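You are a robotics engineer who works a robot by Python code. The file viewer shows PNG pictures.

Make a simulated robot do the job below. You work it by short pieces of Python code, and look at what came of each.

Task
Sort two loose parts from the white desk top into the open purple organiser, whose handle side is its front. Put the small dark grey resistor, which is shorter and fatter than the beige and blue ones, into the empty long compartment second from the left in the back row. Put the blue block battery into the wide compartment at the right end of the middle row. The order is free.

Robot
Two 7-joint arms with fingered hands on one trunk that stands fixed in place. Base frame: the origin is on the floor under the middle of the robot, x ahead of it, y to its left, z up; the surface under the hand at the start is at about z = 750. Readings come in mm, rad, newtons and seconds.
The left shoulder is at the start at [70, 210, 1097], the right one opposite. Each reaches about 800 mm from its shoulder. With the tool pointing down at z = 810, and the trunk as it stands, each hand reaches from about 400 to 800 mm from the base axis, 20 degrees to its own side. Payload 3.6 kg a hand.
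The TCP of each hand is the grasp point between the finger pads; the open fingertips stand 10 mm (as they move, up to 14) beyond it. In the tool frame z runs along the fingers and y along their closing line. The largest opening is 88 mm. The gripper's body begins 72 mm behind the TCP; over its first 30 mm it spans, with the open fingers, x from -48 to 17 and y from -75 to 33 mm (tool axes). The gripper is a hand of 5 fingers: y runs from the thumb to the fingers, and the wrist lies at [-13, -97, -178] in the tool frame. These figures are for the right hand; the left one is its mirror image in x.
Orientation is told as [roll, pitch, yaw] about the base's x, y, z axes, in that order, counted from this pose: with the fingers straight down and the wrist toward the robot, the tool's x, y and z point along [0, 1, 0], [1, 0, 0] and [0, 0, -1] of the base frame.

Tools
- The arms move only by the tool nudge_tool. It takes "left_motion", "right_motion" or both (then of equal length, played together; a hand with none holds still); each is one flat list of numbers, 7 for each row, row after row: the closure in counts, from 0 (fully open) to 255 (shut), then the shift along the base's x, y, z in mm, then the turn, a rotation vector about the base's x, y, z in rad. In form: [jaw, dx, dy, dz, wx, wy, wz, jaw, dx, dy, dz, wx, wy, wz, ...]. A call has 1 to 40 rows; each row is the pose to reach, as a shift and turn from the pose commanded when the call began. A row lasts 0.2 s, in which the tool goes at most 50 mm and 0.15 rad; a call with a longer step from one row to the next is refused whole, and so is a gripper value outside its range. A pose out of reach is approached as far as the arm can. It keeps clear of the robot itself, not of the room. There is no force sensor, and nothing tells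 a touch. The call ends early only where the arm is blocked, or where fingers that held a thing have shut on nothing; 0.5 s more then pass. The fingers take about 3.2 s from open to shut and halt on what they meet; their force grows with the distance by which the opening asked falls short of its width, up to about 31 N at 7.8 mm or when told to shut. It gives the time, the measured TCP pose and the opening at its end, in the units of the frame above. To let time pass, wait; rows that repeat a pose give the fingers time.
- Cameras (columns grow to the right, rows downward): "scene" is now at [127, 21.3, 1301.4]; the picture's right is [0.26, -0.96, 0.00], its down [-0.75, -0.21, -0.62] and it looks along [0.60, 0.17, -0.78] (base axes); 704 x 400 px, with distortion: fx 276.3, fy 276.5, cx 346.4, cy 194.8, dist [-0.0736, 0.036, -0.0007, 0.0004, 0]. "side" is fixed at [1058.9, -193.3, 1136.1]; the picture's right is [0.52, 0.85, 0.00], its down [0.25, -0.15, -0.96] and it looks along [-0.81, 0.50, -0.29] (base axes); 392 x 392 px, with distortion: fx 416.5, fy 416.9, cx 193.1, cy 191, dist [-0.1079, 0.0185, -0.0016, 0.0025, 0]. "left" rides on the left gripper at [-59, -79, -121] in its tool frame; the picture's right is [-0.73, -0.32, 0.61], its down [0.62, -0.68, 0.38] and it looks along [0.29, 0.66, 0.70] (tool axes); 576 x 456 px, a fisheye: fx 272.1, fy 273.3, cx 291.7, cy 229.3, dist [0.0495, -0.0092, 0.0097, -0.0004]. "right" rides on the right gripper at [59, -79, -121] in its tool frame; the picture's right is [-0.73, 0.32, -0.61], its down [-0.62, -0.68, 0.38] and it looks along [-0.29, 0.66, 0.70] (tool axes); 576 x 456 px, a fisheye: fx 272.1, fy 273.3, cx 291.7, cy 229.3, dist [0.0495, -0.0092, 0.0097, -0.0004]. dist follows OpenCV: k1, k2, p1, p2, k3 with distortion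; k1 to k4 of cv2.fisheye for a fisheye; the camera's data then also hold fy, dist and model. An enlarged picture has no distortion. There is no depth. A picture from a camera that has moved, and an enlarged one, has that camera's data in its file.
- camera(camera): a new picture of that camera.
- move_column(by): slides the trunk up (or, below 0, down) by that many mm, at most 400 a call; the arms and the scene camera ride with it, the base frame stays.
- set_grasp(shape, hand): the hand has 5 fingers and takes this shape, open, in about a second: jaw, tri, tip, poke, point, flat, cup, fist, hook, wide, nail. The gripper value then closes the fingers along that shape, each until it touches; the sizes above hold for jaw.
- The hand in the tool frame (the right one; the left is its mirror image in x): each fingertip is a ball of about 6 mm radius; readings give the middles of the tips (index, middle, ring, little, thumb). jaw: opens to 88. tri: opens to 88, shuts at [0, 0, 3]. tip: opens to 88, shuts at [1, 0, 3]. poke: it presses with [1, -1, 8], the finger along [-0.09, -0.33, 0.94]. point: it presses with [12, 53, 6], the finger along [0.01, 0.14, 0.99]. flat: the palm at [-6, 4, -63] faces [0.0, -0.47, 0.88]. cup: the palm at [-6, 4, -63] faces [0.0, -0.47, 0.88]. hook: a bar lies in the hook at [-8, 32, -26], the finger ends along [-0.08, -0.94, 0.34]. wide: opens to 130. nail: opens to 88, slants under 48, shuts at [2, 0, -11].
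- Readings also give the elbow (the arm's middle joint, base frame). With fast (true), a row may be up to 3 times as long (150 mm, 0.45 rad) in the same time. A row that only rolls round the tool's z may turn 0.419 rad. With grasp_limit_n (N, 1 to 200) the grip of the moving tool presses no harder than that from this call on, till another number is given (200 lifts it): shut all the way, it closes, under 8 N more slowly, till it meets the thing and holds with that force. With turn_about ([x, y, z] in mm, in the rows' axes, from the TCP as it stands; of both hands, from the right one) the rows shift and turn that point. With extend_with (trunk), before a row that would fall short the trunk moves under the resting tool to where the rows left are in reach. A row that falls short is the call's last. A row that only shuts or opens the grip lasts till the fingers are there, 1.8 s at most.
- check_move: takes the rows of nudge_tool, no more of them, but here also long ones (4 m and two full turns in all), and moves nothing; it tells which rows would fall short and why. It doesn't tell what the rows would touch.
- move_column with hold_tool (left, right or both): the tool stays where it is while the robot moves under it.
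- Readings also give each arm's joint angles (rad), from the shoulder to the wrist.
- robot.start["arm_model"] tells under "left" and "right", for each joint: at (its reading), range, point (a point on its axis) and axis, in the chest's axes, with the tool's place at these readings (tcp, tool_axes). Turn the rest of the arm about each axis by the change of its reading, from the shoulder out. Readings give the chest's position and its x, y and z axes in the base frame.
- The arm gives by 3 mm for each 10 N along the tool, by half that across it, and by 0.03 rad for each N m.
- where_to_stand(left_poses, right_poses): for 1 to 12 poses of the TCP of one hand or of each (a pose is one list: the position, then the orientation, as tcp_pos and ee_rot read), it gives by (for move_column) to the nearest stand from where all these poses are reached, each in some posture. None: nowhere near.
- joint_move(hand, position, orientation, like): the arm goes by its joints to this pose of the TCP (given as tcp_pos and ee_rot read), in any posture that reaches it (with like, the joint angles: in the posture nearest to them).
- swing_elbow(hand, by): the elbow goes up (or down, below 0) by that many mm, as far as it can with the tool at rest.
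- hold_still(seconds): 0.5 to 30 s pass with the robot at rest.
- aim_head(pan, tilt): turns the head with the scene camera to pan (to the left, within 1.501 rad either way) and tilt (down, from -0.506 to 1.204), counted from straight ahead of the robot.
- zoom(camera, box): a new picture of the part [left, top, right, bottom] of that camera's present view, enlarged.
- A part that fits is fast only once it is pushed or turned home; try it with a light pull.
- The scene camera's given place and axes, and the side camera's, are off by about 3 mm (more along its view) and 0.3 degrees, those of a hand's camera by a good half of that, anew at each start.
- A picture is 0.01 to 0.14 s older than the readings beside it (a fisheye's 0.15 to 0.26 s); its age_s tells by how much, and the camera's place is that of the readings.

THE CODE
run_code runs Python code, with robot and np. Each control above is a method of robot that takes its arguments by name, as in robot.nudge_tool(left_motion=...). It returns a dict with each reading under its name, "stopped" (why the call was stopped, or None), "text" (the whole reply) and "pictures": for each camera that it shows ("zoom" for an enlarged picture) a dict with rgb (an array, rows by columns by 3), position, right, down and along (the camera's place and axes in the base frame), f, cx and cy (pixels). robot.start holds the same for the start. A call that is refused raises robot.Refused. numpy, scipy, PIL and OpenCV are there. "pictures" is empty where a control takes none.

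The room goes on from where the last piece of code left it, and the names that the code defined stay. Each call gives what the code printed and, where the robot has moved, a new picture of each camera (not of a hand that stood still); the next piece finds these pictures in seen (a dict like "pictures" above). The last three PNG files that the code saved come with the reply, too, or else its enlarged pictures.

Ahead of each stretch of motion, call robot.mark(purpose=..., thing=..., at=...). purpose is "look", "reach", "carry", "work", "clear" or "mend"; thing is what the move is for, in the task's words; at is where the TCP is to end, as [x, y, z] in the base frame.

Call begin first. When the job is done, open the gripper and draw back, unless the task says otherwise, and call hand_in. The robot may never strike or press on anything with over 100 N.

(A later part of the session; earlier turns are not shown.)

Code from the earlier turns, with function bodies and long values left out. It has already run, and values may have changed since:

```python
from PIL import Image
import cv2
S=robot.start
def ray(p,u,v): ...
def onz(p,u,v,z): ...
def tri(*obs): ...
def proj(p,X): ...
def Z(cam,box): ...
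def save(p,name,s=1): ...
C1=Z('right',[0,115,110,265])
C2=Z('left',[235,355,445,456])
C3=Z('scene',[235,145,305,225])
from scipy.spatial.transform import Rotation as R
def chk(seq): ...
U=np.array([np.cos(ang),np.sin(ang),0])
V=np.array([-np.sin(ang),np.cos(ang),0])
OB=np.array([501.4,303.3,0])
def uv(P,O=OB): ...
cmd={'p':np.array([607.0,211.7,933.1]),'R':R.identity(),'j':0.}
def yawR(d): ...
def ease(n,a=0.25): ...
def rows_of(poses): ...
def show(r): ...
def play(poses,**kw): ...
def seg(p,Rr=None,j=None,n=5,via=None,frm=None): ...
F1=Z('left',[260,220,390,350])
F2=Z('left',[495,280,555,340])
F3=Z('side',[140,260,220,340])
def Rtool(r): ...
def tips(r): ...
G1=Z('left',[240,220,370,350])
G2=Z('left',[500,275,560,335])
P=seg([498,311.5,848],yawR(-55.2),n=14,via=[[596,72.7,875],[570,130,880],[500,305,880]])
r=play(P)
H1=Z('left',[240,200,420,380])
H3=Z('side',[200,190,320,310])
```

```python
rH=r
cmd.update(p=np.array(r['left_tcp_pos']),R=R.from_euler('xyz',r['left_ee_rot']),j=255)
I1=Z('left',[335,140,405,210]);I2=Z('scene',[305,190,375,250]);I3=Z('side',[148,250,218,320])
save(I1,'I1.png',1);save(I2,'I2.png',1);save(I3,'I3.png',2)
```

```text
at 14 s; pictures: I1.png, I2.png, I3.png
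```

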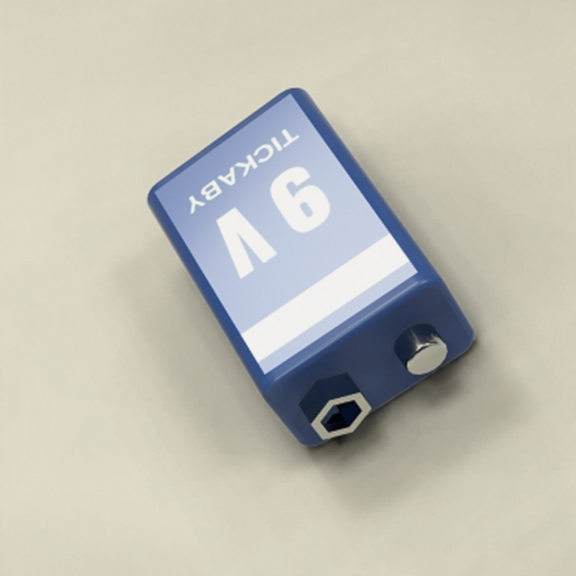

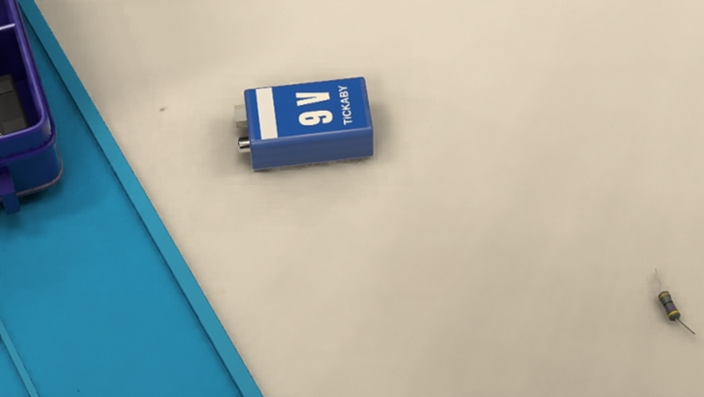

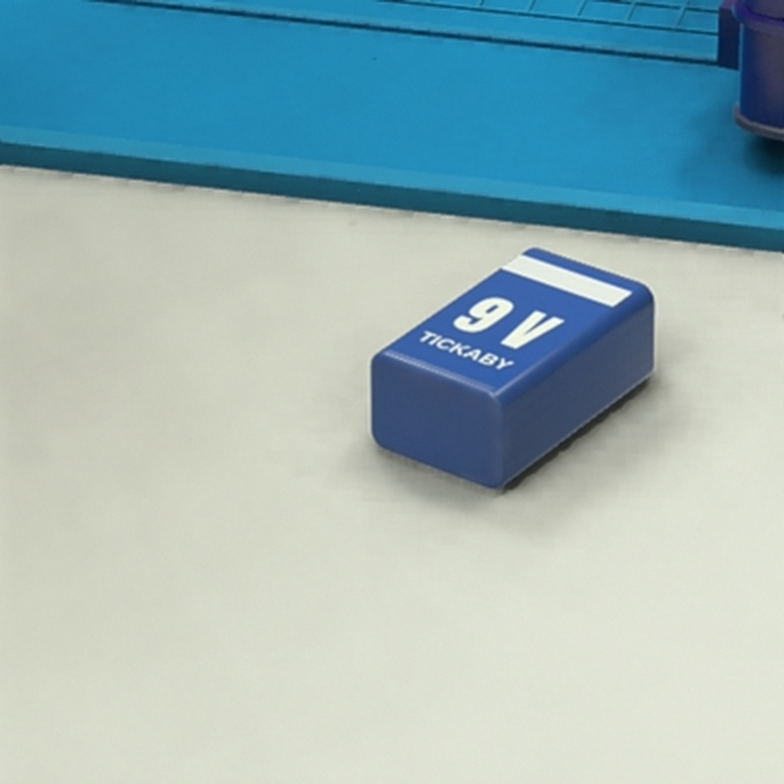

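```python
print(tri((I1,257,361),(I2,256,89),(I3,316,145)),tri((I1,411,261),(I2,261,139),(I3,261,127)))
lab=np.array([onz(I1,*q,767) for q in [(154,193),(291,95),(418,273),(264,374)]]);print(lab.round(1),lab.mean(0))
d=(lab[0]+lab[1]-lab[2]-lab[3])/2;print(np.degrees(np.arctan2(d[1],d[0])),np.linalg.norm(d))
top=np.array([onz(I2,*q,767) for q in [(365,76),(373,127),(250,141),(245,89)]]);print(top.round(1),top.mean(0))
d=(top[0]+top[1]-top[2]-top[3])/2;print(np.degrees(np.arctan2(d[1],d[0])),np.linalg.norm(d))
print('terms',onz(I1,427,356,758.5),onz(I1,341,417,758.5))
print('res',[onz(I2,*q,752).round(1) for q in [(656,269),(663,292),(669,305),(676,318),(695,334)]])
for nm,h,c1,c2,c3 in [('bl',(427,787),(335,259),(191,369),(315,156)),('br',(298,518),(463,282),(236,243),(415,135)),('fr',(600,258),(432,396),(417,409),(449,244)),('fl',(812,506),(291,377),(366,571),(339,269)),('diode',(568,485),(412,358),(333,348),(408,236)),('lead',(470,573),(419,320),(277,300),(396,199))]:
    t=tri((H1,h[0]/1.5,h[1]/1.5),(C1,*c1),(C2,*c2),(C3,*c3));print(nm,t,uv(t[0]),uv(onz(H1,h[0]/1.5,h[1]/1.5,791.5 if len(nm)==2 else 763)))
print(uv(onz(H1,665/1.5,382/1.5,763)))
for z in (758,760,762): print(z,uv(onz(H1,392/1.5,533/1.5,z)))
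```

```text
(array([497.5, 175.6, 768.2]), [0.2, 0.2, 0.2]) (array([476.9, 167. , 767.8]), [0.2, 0.3, 0.1])
[[513.1 140.3 767. ]
 [492.2 131.5 767. ]
 [476.1 168.6 767. ]
 [497.  177.4 767. ]] [494.59582872 154.45300037 767.        ]
-66.53817361183818 40.47442152055269
[[514.9 139.2 767. ]
 [493.5 130.1 767. ]
 [475.9 170.9 767. ]
 [497.5 179.9 767. ]] [495.42319165 155.05794405 767.        ]
-66.78255552667652 44.349958070189146
terms [478.18592077 175.64152011 758.5       ] [489.87537153 181.50203262 758.5       ]
res [array([471.3,  21.3, 752. ]), array([462.8,  17.3, 752. ]), array([458.3,  14.4, 752. ]), array([453.9,  11.2, 752. ]), array([449.4,   3.9, 752. ])]
bl (array([518.5, 350.3, 788.7]), [3.9, 3.0, 1.7, 3.7]) [ 40.9  28.8 788.7] [ 39.2  33.5 791.5]
br (array([550.7, 309. , 785.1]), [2.1, 2.1, 1.9, 2.0]) [ 43.7 -23.5 785.1] [ 40.2 -17.9 791.5]
fr (array([485.2, 262.3, 788.3]), [1.9, 1.4, 1.3, 2.2]) [-36.7 -24.4 788.3] [-36.9 -20.6 791.5]
fl (array([455.3, 305.1, 789.7]), [3.6, 1.9, 1.0, 2.7]) [-36.8  27.8 789.7] [-38.3  31.8 791.5]
diode (array([504.8, 297.7, 759.1]), [2.5, 2.1, 1.4, 2.2]) [-4.000e-01 -6.500e+00  7.591e+02] [ -1.7  -2.4 763. ]
lead (array([526.5, 314.9, 758.2]), [2.8, 2.2, 1.6, 2.7]) [ 27.2  -4.8 758.2] [ 2.50e+01 -1.00e-01  7.63e+02]
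[-28.8  -7.  763. ]
758 [ 38.2 -18.5 758. ]
760 [ 37.3 -17.6 760. ]
762 [ 36.5 -16.7 762. ]
at 14 s; pictures: none, as the robot has not moved
```

```python
H1b=Z('left',[240,200,420,380]);C3b=Z('scene',[235,145,305,225]);J=Z('scene',[235,110,305,180])
print(H1['position'],H1b['position'],C3['position'],C3b['position'])
c=robot.camera(camera='left');print(c['text'])
save(H1b,'H1b.png',1.5);save(C3b,'C3b.png');save(J,'J.png')
```

```text
[410.5 334.9 981. ] [410.8 334.7 980. ] [ 127.    21.3 1301.4] [ 126.5   21.9 1300.9]
taken
at 16 s; pictures: H1b.png, C3b.png, J.png
```

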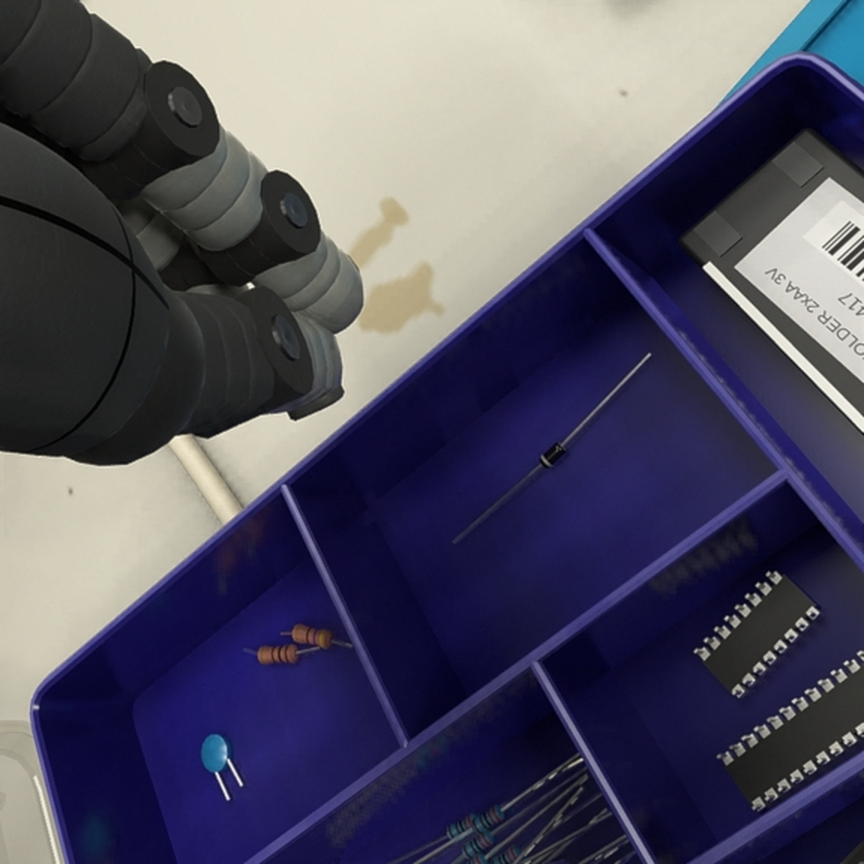

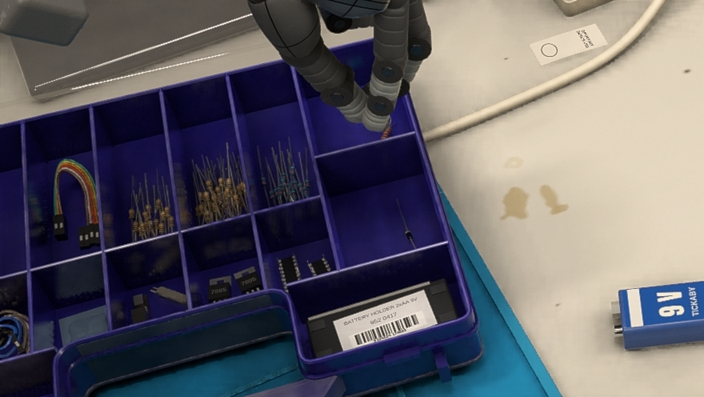

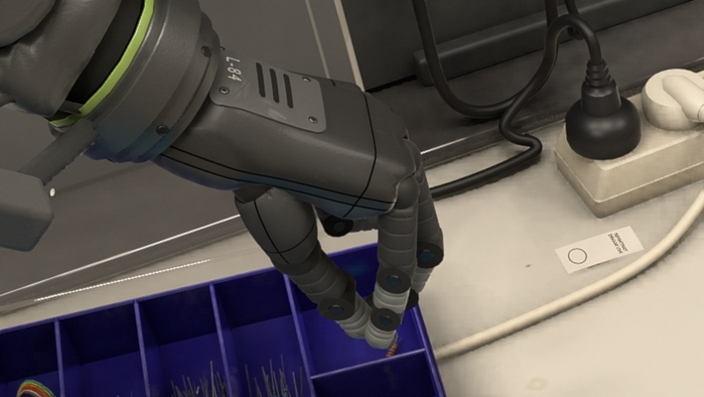

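```python
for nm,h,c1,c2,c3 in [('bl',(407,748),(335,259),(191,369),(315,156)),('br',(284,483),(463,282),(236,243),(415,135)),('fr',(586,228),(432,396),(417,409),(449,244)),('fl',(789,473),(291,377),(366,571),(339,269)),('diode',(552,455),(412,358),(333,348),(408,236)),('lead',(454,542),(419,320),(277,300),(396,199))]:
    t=tri((H1b,h[0]/1.5,h[1]/1.5),(C1,*c1),(C2,*c2),(C3,*c3));print(nm,t,uv(t[0]),uv(onz(H1b,h[0]/1.5,h[1]/1.5,792 if len(nm)==2 else 763)))
print(uv(onz(H1b,650/1.5,354/1.5,763)))
for z in (758,760,762): print(z,uv(onz(H1b,375/1.5,503/1.5,z)))
for yaw in (23.4,-66.6,-156.6):
    print(yaw,robot.check_move(left_motion=rows_of([(100,[495,155,820],yawR(yaw)),(100,[495,155,760],yawR(yaw)),(100,[495,155,830],yawR(yaw))]))['text'])
K3=Z('side',[230,140,310,230]);save(K3,'K3.png',2)
```

```text
bl (array([517.4, 346.5, 793.5]), [1.2, 2.1, 0.8, 1.4]) [ 37.8  26.3 793.5] [ 38.6  27.2 792. ]
br (array([548.4, 305.2, 791.4]), [0.4, 1.2, 1.0, 0.5]) [ 39.7 -25.3 791.4] [ 38.8 -24.8 792. ]
fr (array([484.4, 260.1, 792.6]), [0.2, 1.0, 1.3, 0.3]) [-38.6 -25.8 792.6] [-38.7 -26.3 792. ]
fl (array([455.3, 302.8, 793.1]), [1.3, 0.9, 0.4, 1.2]) [-38.1  25.9 793.1] [-39.   26.6 792. ]
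diode (array([503.8, 294.8, 764.2]), [0.3, 1.3, 0.8, 0.5]) [ -2.9  -8.3 764.2] [ -2.8  -8.6 763. ]
lead (array([525.1, 311.5, 763.8]), [0.5, 1.3, 0.9, 0.4]) [ 24.1  -6.8 763.8] [ 24.2  -6.6 763. ]
[-30.1 -12.7 763. ]
758 [ 37.8 -25.7 758. ]
760 [ 37.  -24.8 760. ]
762 [ 36.1 -23.9 762. ]
23.4 every row is in reach
left fingertips at the last pose, as now bent (base frame): [[500.0, 148.0, 826.0], [495.0, 162.0, 825.0], [481.0, 172.0, 878.0], [476.0, 180.0, 883.0], [492.0, 153.0, 826.0]]
-66.6 every row is in reach
left fingertips at the last pose, as now bent (base frame): [[488.0, 149.0, 826.0], [502.0, 154.0, 825.0], [511.0, 167.0, 878.0], [520.0, 173.0, 883.0], [493.0, 157.0, 826.0]]
-156.6 every row is in reach
left fingertips at the last pose, as now bent (base frame): [[488.0, 161.0, 826.0], [493.0, 146.0, 825.0], [507.0, 137.0, 878.0], [513.0, 129.0, 883.0], [497.0, 156.0, 826.0]]
at 18 s; pictures: scene, side, K3.png
```

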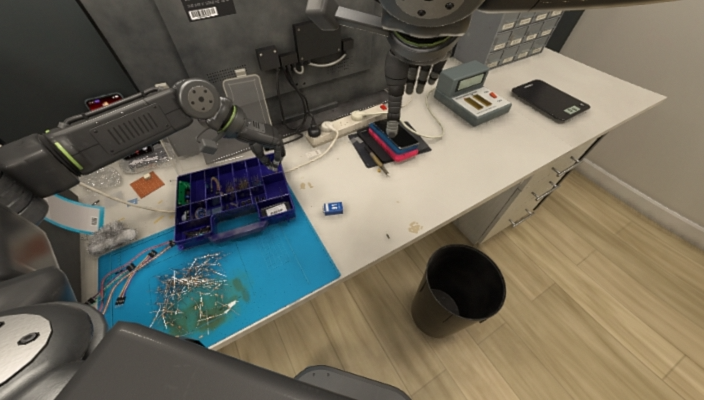

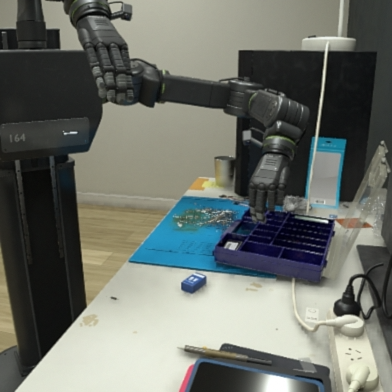

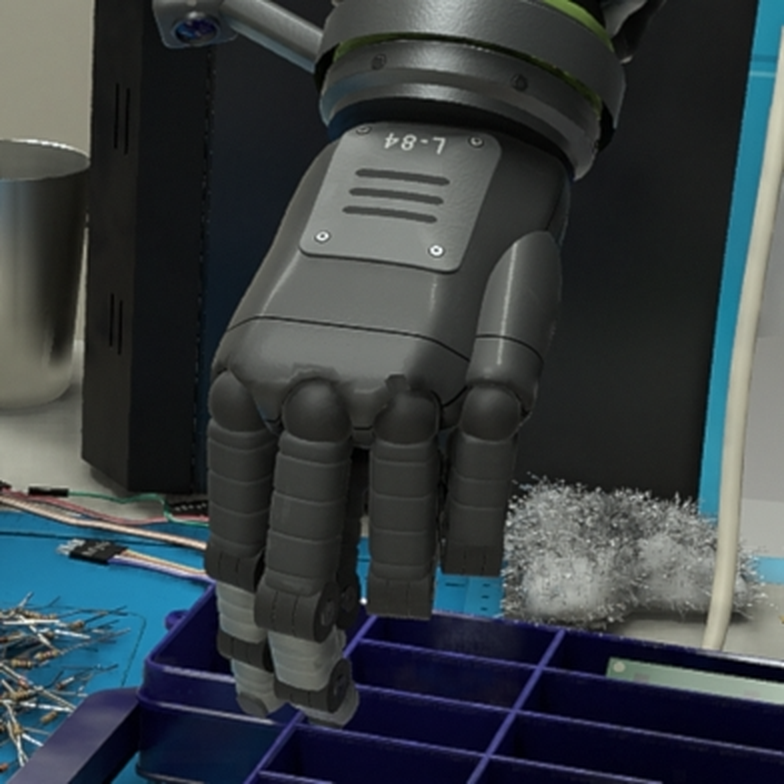

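```python
robot.mark(purpose='mend',thing='blue block battery',at=[492.8,160,760])
P=seg([492.8,160,787],yawR(23.4),125,n=15,via=[[495,185,835]])
P=[(max(125,255-16*(i+1)),p,Rr) for i,(j,p,Rr) in enumerate(P)]
print(robot.check_move(left_motion=rows_of(P))['text'])
r=play(P)
L1=Z('left',[250,220,390,360]);L3=Z('side',[155,240,235,320]);print(tips(r).round(1))
print(proj(L1,lab).round(0));print(proj(L1,tips(r)).round(0),proj(L3,tips(r)).round(0)*2)
save(L1,'L1.png');save(L3,'L3.png',2)
```

```text
every row is in reach
left fingertips at the last pose, as now bent (base frame): [[498.0, 153.0, 783.0], [493.0, 167.0, 782.0], [479.0, 177.0, 835.0], [473.0, 185.0, 840.0], [489.0, 158.0, 783.0]]
{'stopped': None, 't': 21.9, 'left_tcp_pos': [492.1, 160.9, 787.8], 'left_ee_rot': [0.0, 0.005, 0.41], 'left_width': 43.5, 'left_fingertips': [[-7.1, 28.4, 2.9], [7.2, 27.9, 3.0], [20.6, -4.7, -46.1], [29.9, -7.1, -51.5], [-0.2, -28.7, 2.6]], 'left_joint angles': [1.538, 0.723, -1.976, 2.056, 0.703, -1.408, 1.962], 'left_elbow': [317.5, 393.5, 1074.4], 'chest position': [5.0, -0.2, 1094.7]}
[[521.  165.7 784.8]
 [514.8 178.6 784.7]
 [479.8 178.  833.9]
 [473.9 185.6 839.3]
 [465.8 149.3 785.3]]
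[[363. 105.]
 [430. 216.]
 [228. 359.]
 [183. 244.]]
[[ 173.   67.]
 [ 115.  120.]
 [-146.  252.]
 [-231.  301.]
 [ 274.  398.]] [[512. 336.]
 [552. 306.]
 [448.  -8.]
 [466. -54.]
 [280. 236.]]
at 22 s; pictures: scene, left, side, L1.png, L3.png
```

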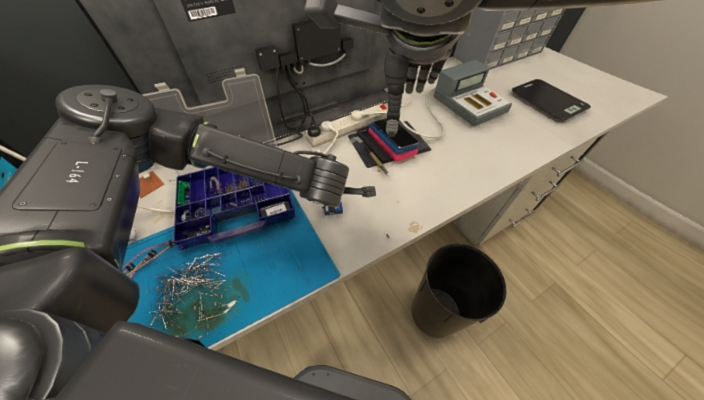

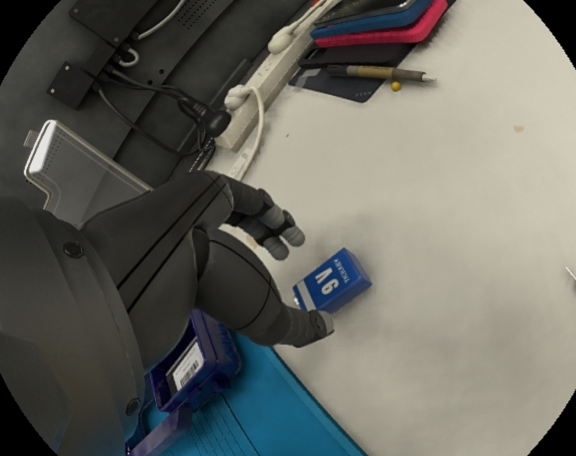

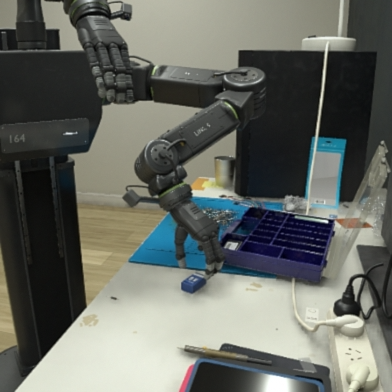

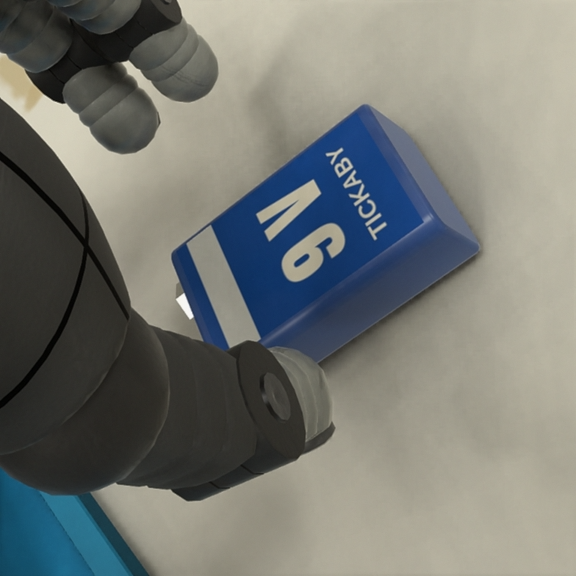

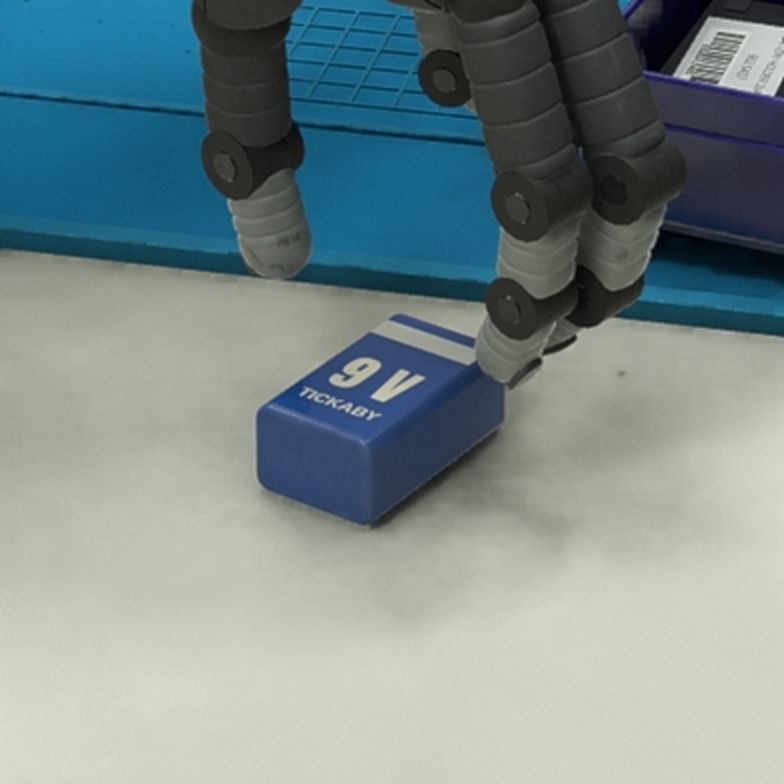

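```python
rL=r
P=seg([493.2,159.5,759.4],j=140,n=5)
P+=[(255,P[-1][1],P[-1][2])]
r=play(P,grasp_limit_n=6)
M1=Z('left',[250,210,390,350]);M3=Z('side',[155,240,235,320]);print(tips(r).round(1))
save(M1,'M1.png');save(M3,'M3.png',2)
```

```text
{'stopped': None, 't': 24.8, 'left_tcp_pos': [492.9, 159.6, 759.3], 'left_ee_rot': [0.0, 0.006, 0.409], 'left_width': 21.0, 'left_fingertips': [[-7.1, 16.6, 3.2], [6.7, 16.3, 2.3], [21.9, -4.5, -50.6], [29.6, -7.6, -54.8], [-0.4, -18.9, 2.8]], 'left_joint angles': [1.559, 0.665, -2.096, 2.005, 0.675, -1.33, 2.046], 'left_elbow': [326.5, 379.6, 1080.7], 'chest position': [2.8, 0.5, 1097.4]}
[[510.9 159.7 756. ]
 [505.2 172.2 756.9]
 [480.3 178.  809.9]
 [474.5 183.9 814.1]
 [475.7 151.7 756.6]]
at 25 s; pictures: scene, left, side, M1.png, M3.png
```

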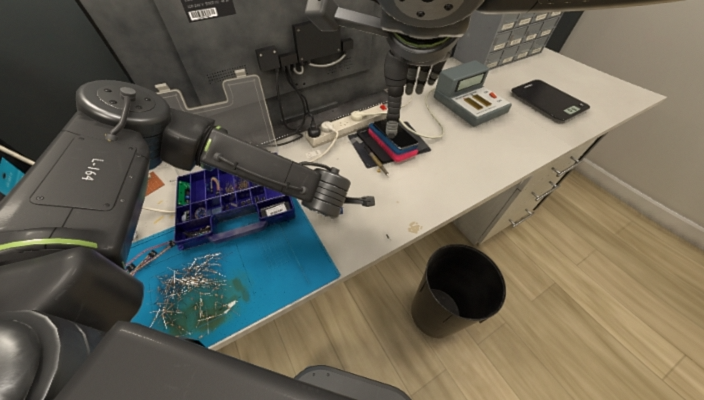

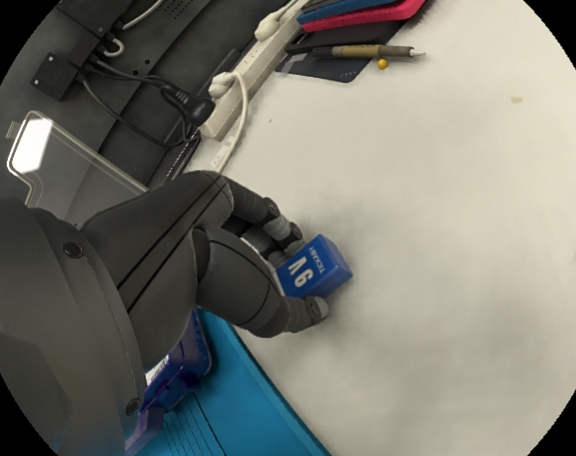

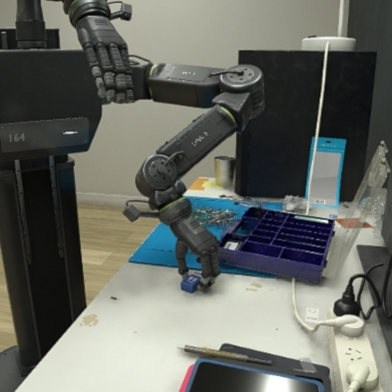

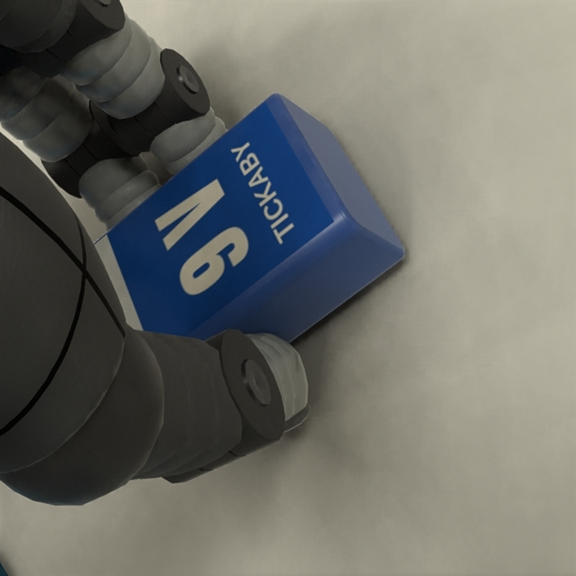

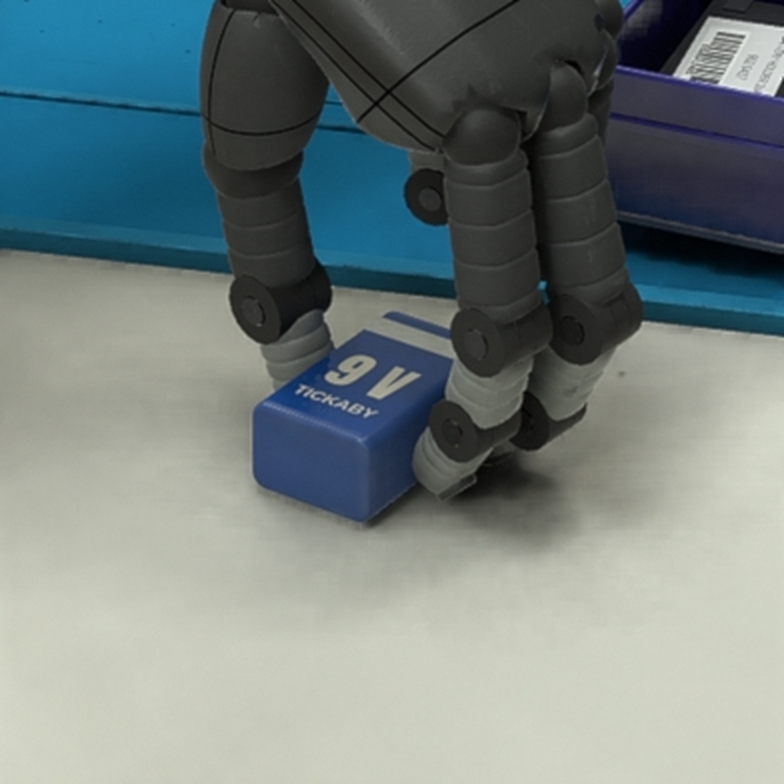

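```python
rM=r
robot.mark(purpose='carry',thing='blue block battery',at=[494,308,803])
r=play(seg([493.2,159.5,772],n=4))
N1=Z('left',[250,210,390,350]);N3=Z('side',[155,240,235,320])
save(N1,'N1.png');save(N3,'N3.png',2)
def shift(a,b,box):
    x0,y0,x1,y1=box;ga=cv2.cvtColor(a['rgb'],cv2.COLOR_RGB2GRAY);gb=cv2.cvtColor(b['rgb'],cv2.COLOR_RGB2GRAY)
    m=cv2.matchTemplate(gb,ga[y0:y1,x0:x1],cv2.TM_CCOEFF_NORMED);_,v,_,l=cv2.minMaxLoc(m);return l[0]-x0,l[1]-y0,round(v,2)
print(shift(M1,N1,(155,170,255,300)),shift(M1,N1,(225,135,300,250)))
```

```text
{'stopped': None, 't': 26.0, 'left_tcp_pos': [492.9, 159.5, 771.5], 'left_ee_rot': [0.0, 0.004, 0.409], 'left_width': 19.3, 'left_fingertips': [[-6.9, 14.4, 3.7], [6.7, 16.3, 2.3], [21.5, -3.6, -54.9], [30.9, -4.9, -59.2], [2.0, -19.4, 3.0]], 'left_joint angles': [1.632, 0.651, -2.147, 2.032, 0.714, -1.318, 2.075], 'left_elbow': [330.5, 378.6, 1097.8], 'chest position': [3.3, 0.6, 1097.3]}
(2, -1, 0.95) (3, 0, 0.97)
at 26 s; pictures: scene, left, side, N1.png, N3.png
```

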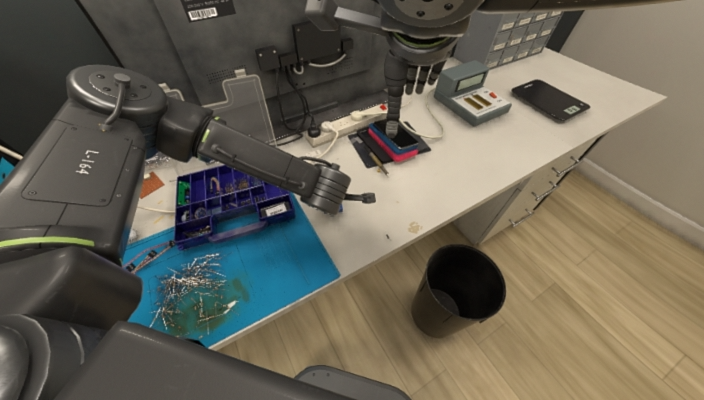

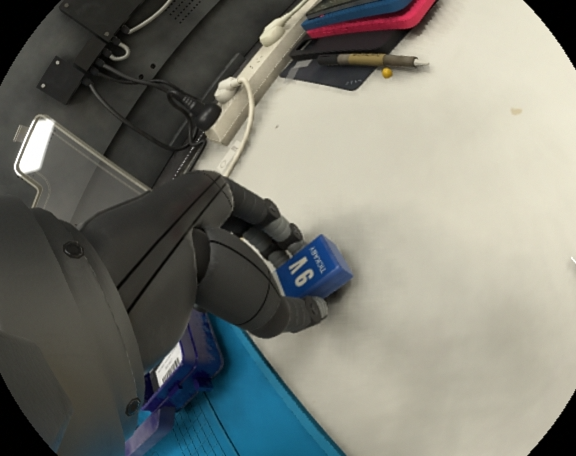

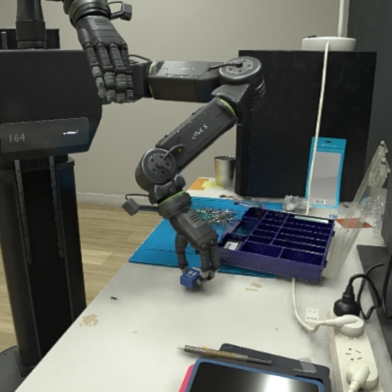

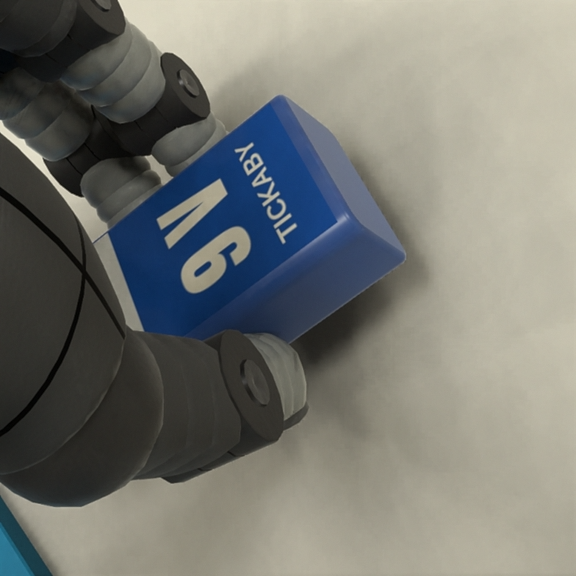

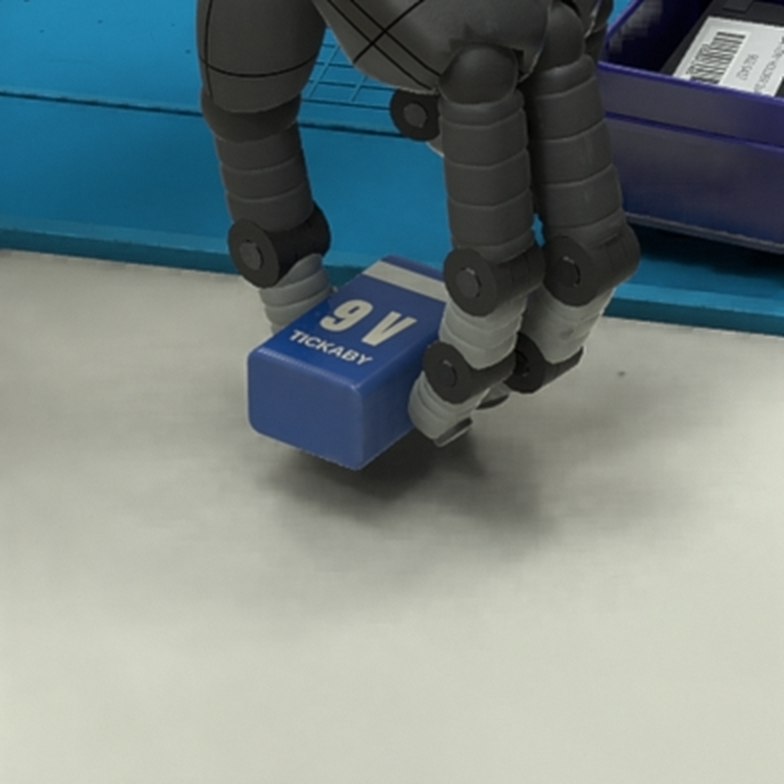

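```python
r=robot.hold_still(seconds=1.0);show(r)
O1=Z('left',[250,210,390,350]);O3=Z('side',[155,240,235,320])
save(O1,'O1.png');save(O3,'O3.png',2)
print(shift(M1,O1,(155,170,255,300)),shift(M1,O1,(225,135,300,250)))
```

```text
{'stopped': None, 't': 27.0, 'left_tcp_pos': [493.0, 159.6, 771.6], 'left_ee_rot': [0.002, 0.004, 0.409], 'left_width': 19.3, 'left_fingertips': [[-6.9, 14.4, 3.7], [6.7, 16.3, 2.3], [21.5, -3.6, -54.9], [30.9, -4.9, -59.2], [2.0, -19.4, 3.0]], 'left_joint angles': [1.634, 0.651, -2.149, 2.03, 0.716, -1.318, 2.075], 'left_elbow': [330.5, 378.6, 1097.8], 'chest position': [3.3, 0.6, 1097.4]}
(2, 2, 0.93) (4, 4, 0.94)
at 27 s; pictures: scene, side, O1.png, O3.png
```

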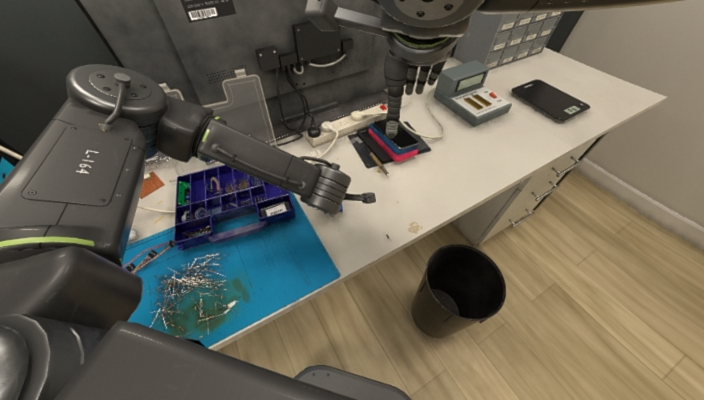

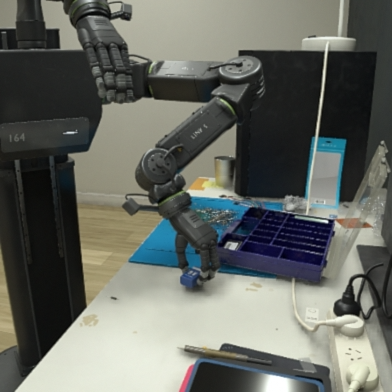

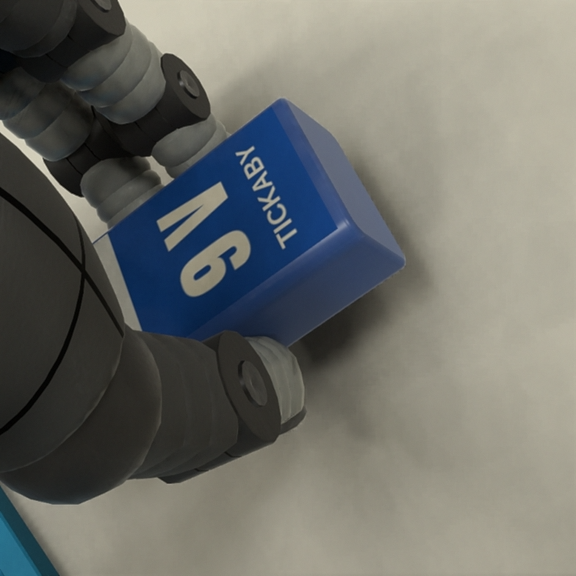

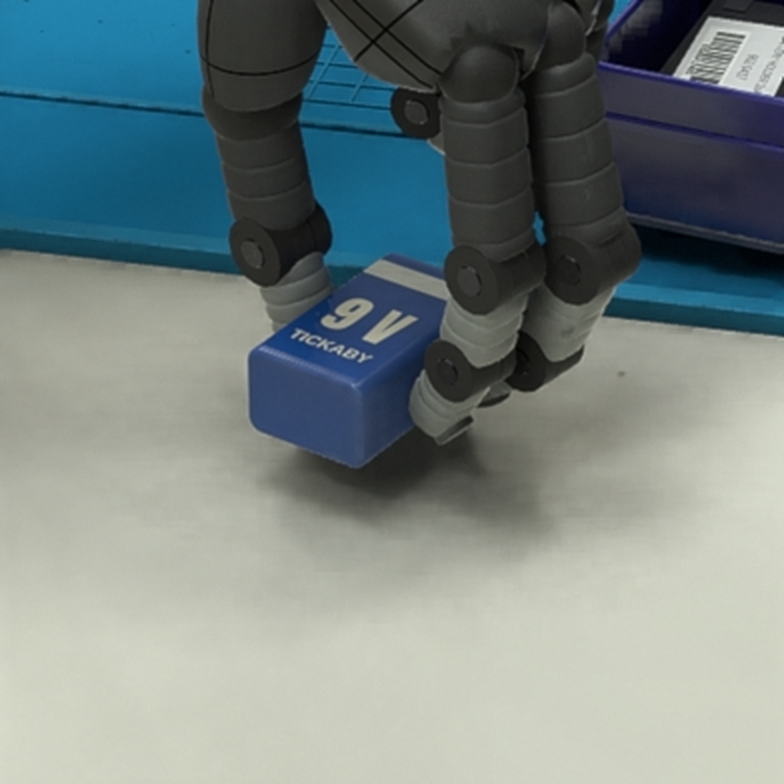

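```python
RB=R.from_rotvec(-V*np.radians(30))*yawR(-51.5)
pb=OB-3*U+6.5*V
P=seg([pb[0],pb[1],822],RB,n=16,via=[[493,160,845],[494,260,850]])
print(np.array([uv(p) for j,p,_ in P]).round(0))
t=robot.check_move(left_motion=rows_of(P))['text'];print(t)
if t.startswith('every row'):
    r=play(P)
    P1=Z('left',[230,170,430,370]);P3=Z('side',[210,190,310,290]);P2=Z('scene',[235,145,305,225]);print([uv(x) for x in tips(r)])
    save(P1,'P1.png',1.5);save(P3,'P3.png',2);save(P2,'P2.png')
```

```text
[[ -89. -113.  774.]
 [ -88. -113.  781.]
 [ -87. -111.  791.]
 [ -84. -107.  803.]
 [ -79. -100.  815.]
 [ -72.  -90.  824.]
 [ -65.  -79.  830.]
 [ -56.  -67.  835.]
 [ -47.  -54.  837.]
 [ -37.  -41.  838.]
 [ -28.  -28.  836.]
 [ -19.  -15.  833.]
 [ -11.   -5.  829.]
 [  -6.    2.  825.]
 [  -4.    5.  823.]
 [  -3.    6.  822.]]
every row is in reach
left fingertips at the last pose, as now bent (base frame): [[501.0, 292.0, 815.0], [510.0, 298.0, 823.0], [483.0, 305.0, 879.0], [488.0, 310.0, 888.0], [485.0, 323.0, 819.0]]
{'stopped': None, 't': 30.7, 'left_tcp_pos': [498.6, 302.6, 821.1], 'left_ee_rot': [0.522, -0.025, -0.911], 'left_width': 19.9, 'left_fingertips': [[-7.6, 15.7, 3.4], [7.2, 14.9, 3.0], [21.5, -3.6, -54.9], [30.9, -4.9, -59.2], [0.9, -19.8, 3.2]], 'left_joint angles': [1.759, 1.379, -2.178, 2.129, 0.668, -0.515, 0.195], 'left_elbow': [152.3, 506.2, 1092.0], 'chest position': [12.0, -3.1, 1094.2]}
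[array([ -6.8, -15.1, 814.8]), array([  5.8, -13.4, 822.5]), array([-11.7,   5.6, 879.3]), array([ -5.8,   7.4, 887.7]), array([ -1.4,  20.9, 818.3])]
at 31 s; pictures: scene, right, left, side, P1.png, P3.png, P2.png
```

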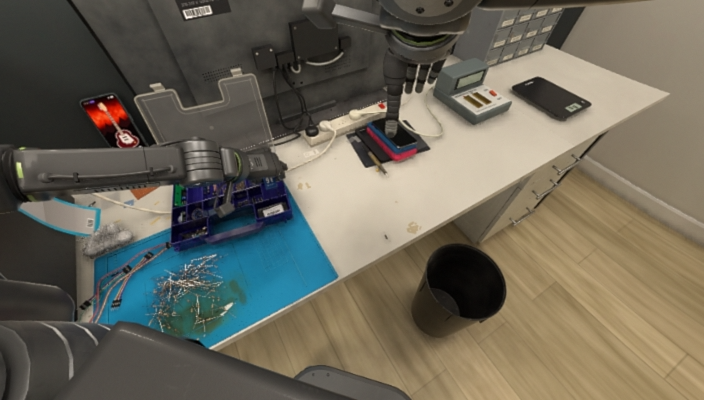

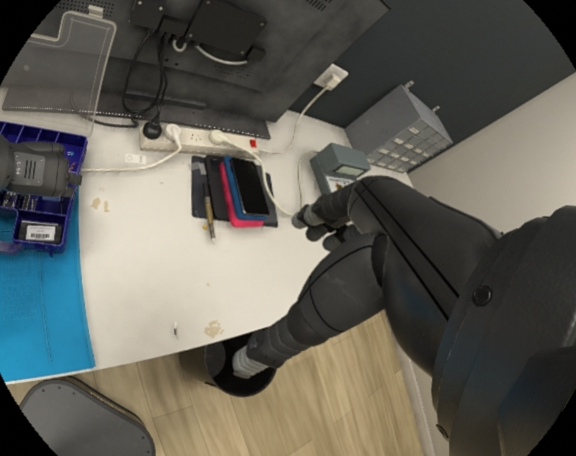

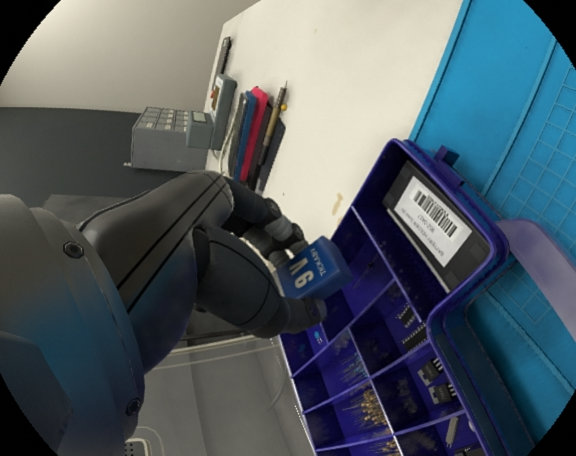

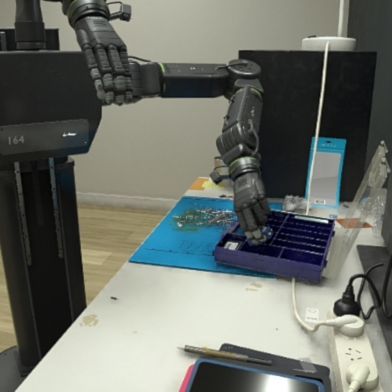

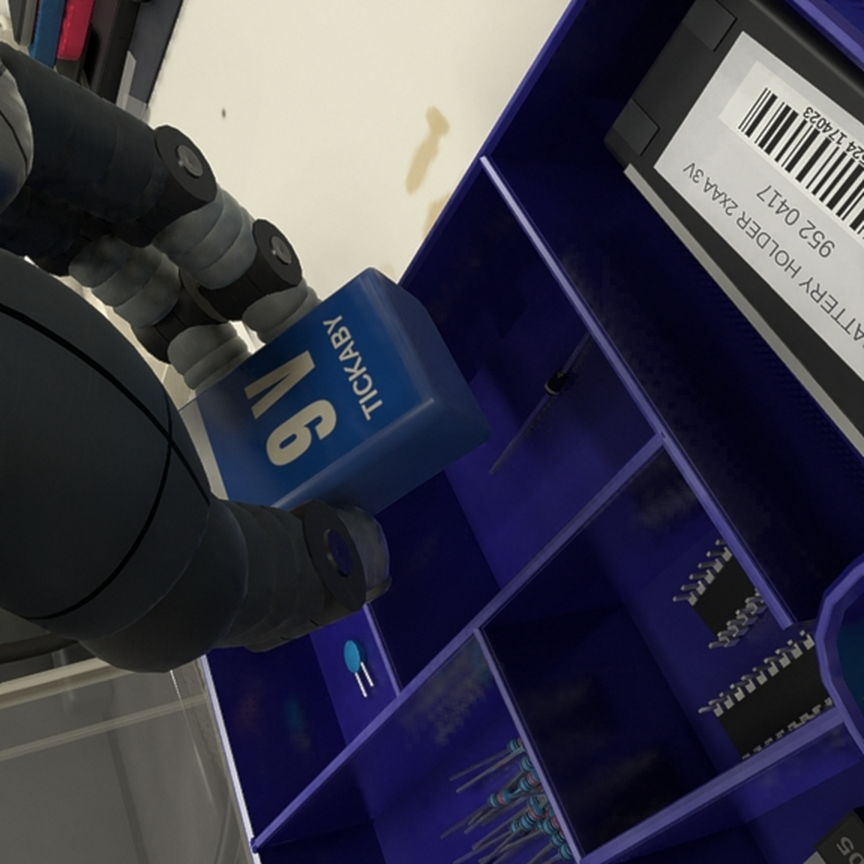

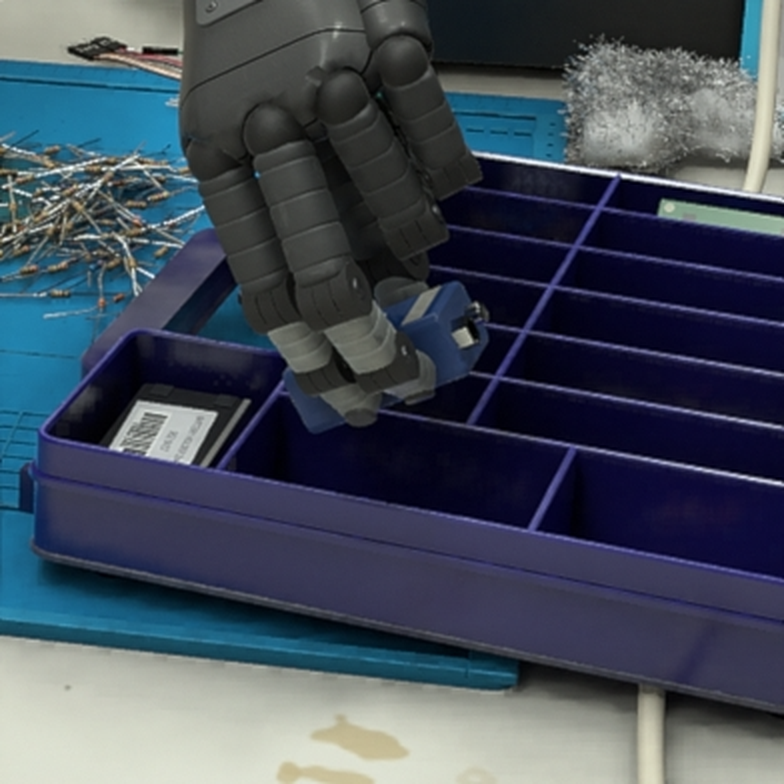

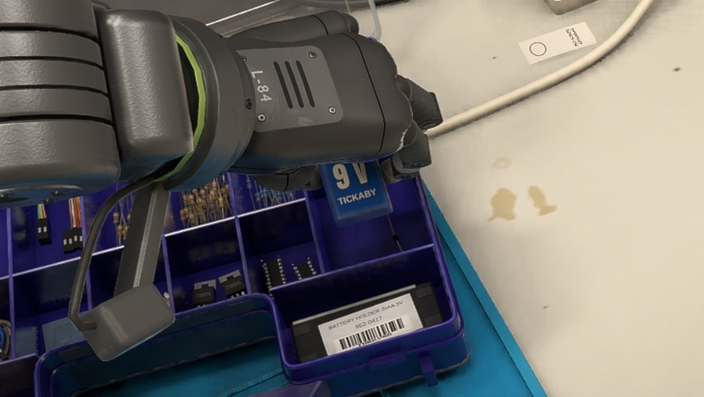

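```python
print(r['text'])
c=robot.camera(camera='scene')['pictures']['scene'];print(c['position'],P2['position'])
c=robot.camera(camera='left')['pictures']['left'];print(c['position'],P1['position'])
Q=Z('side',[90,10,330,250]);save(Q,'Q.png',2)
print(proj(Q,[r['left_elbow']])*2)
sd=S['pictures']['side']
print(onz(sd,236,196,750),onz(sd,310,203,750),onz(seen['scene'],80,235,750),onz(seen['scene'],80,300,750))
```

```text
t: 30.7
left_tcp_pos: [498.6, 302.6, 821.1]
left_ee_rot: [0.522, -0.025, -0.911]
left_width: 19.9
left_shape: tri
left_fingertips: [[-7.6, 15.7, 3.4], [7.2, 14.9, 3.0], [21.5, -3.6, -54.9], [30.9, -4.9, -59.2], [0.9, -19.8, 3.2]]
left_joint angles: [1.759, 1.379, -2.178, 2.129, 0.668, -0.515, 0.195]
left_elbow: [152.3, 506.2, 1092.0]
right_tcp_pos: [449.0, 38.4, 1089.6]
right_ee_rot: [0.001, 0.007, 0.002]
right_width: 87.7
right_shape: jaw
right_fingertips: [[4.8, 49.4, 2.0], [-8.6, 50.3, 2.8], [-23.9, 50.0, 0.5], [-36.4, 47.4, -16.7], [-0.4, -50.6, 1.3]]
right_joint angles: [2.304, 0.257, -1.726, 1.871, 1.609, -1.419, 1.602]
right_elbow: [300.3, -263.2, 1295.3]
left joints allow a turn about the tool's z of: [2.793, -1.047]
trunk travel left (down, up): [-632.0, 308.0]
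chest position: [12.0, -3.1, 1094.2]
chest axes: [[0.9999, -0.002, -0.0101], [0.002, 1.0, 0.0025], [0.0101, -0.0025, 0.9999]]
head pan, tilt: [0.267, 0.894]
[ 136.3   16.6 1298.4] [ 136.3   16.6 1298.4]
[362.3 299.6 893.3] [362.3 299.6 893.3]
[[484.27928189 240.49203397]]
[101.73573527 546.45729636 750.        ] [267.96775665 689.17205525 750.        ] [273.16845946 709.07804137 750.        ] [153.86118852 580.1207755  750.        ]
at 31 s; pictures: Q.png
```

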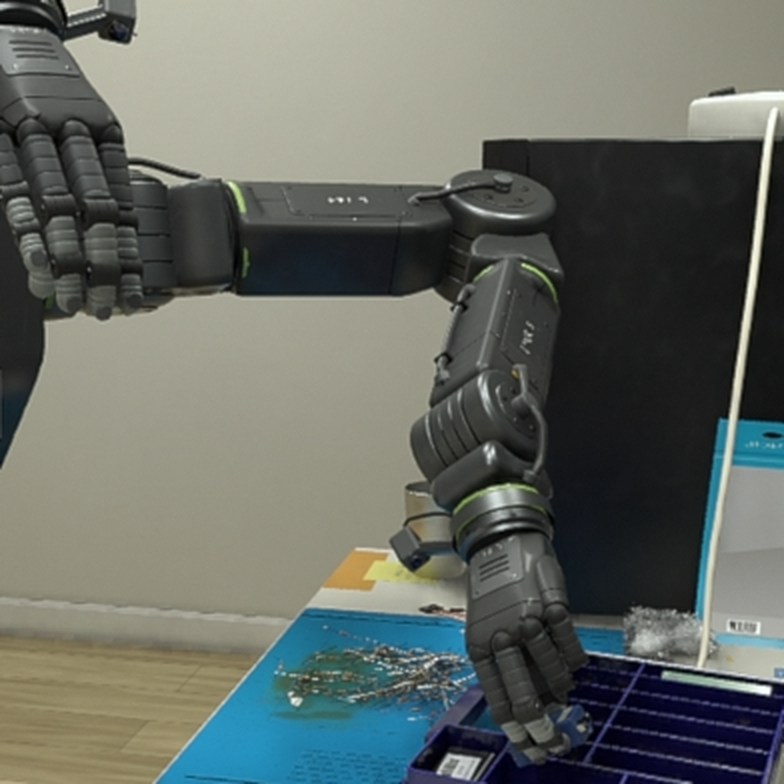

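```python
Q2=Z('scene',[0,130,170,330]);Q3=Z('side',[205,140,325,230]);save(Q2,'Q2.png',1.5);save(Q3,'Q3.png',2)
a=S['pictures']['side']['rgb'][20:220,200:392];b=seen['side']['rgb'][20:220,200:392]
Image.fromarray(np.hstack([a,b])).resize((1536,800),Image.LANCZOS).save('cmp.png')
Sh=np.array([70,210,1097.]);W=np.array(r['left_tcp_pos'])+Rtool(r)@np.array([13,-97,-178.]);E=np.array(r['left_elbow'])
ax=(W-Sh)/np.linalg.norm(W-Sh);print(W)
for a_ in range(-90,61,15):
    e=Sh+R.from_rotvec(ax*np.radians(a_)).apply(E-Sh);print(a_,e.round(0),round((e[:2]-[102,546])@[0.653,-0.758]))
```

```text
[375.47638135 334.8981652  979.40162051]
-90 [128. 297. 808.] 206
-75 [113. 356. 830.] 151
-60 [105. 410. 866.] 105
-45 [105. 455. 914.] 71
-30 [113. 487. 970.] 52
-15 [ 130.  504. 1031.] 50
0 [ 152.  506. 1092.] 63
15 [ 180.  492. 1149.] 92
30 [ 211.  463. 1199.] 134
45 [ 243.  422. 1238.] 186
60 [ 274.  370. 1263.] 246
at 31 s; pictures: Q2.png, Q3.png, cmp.png
```

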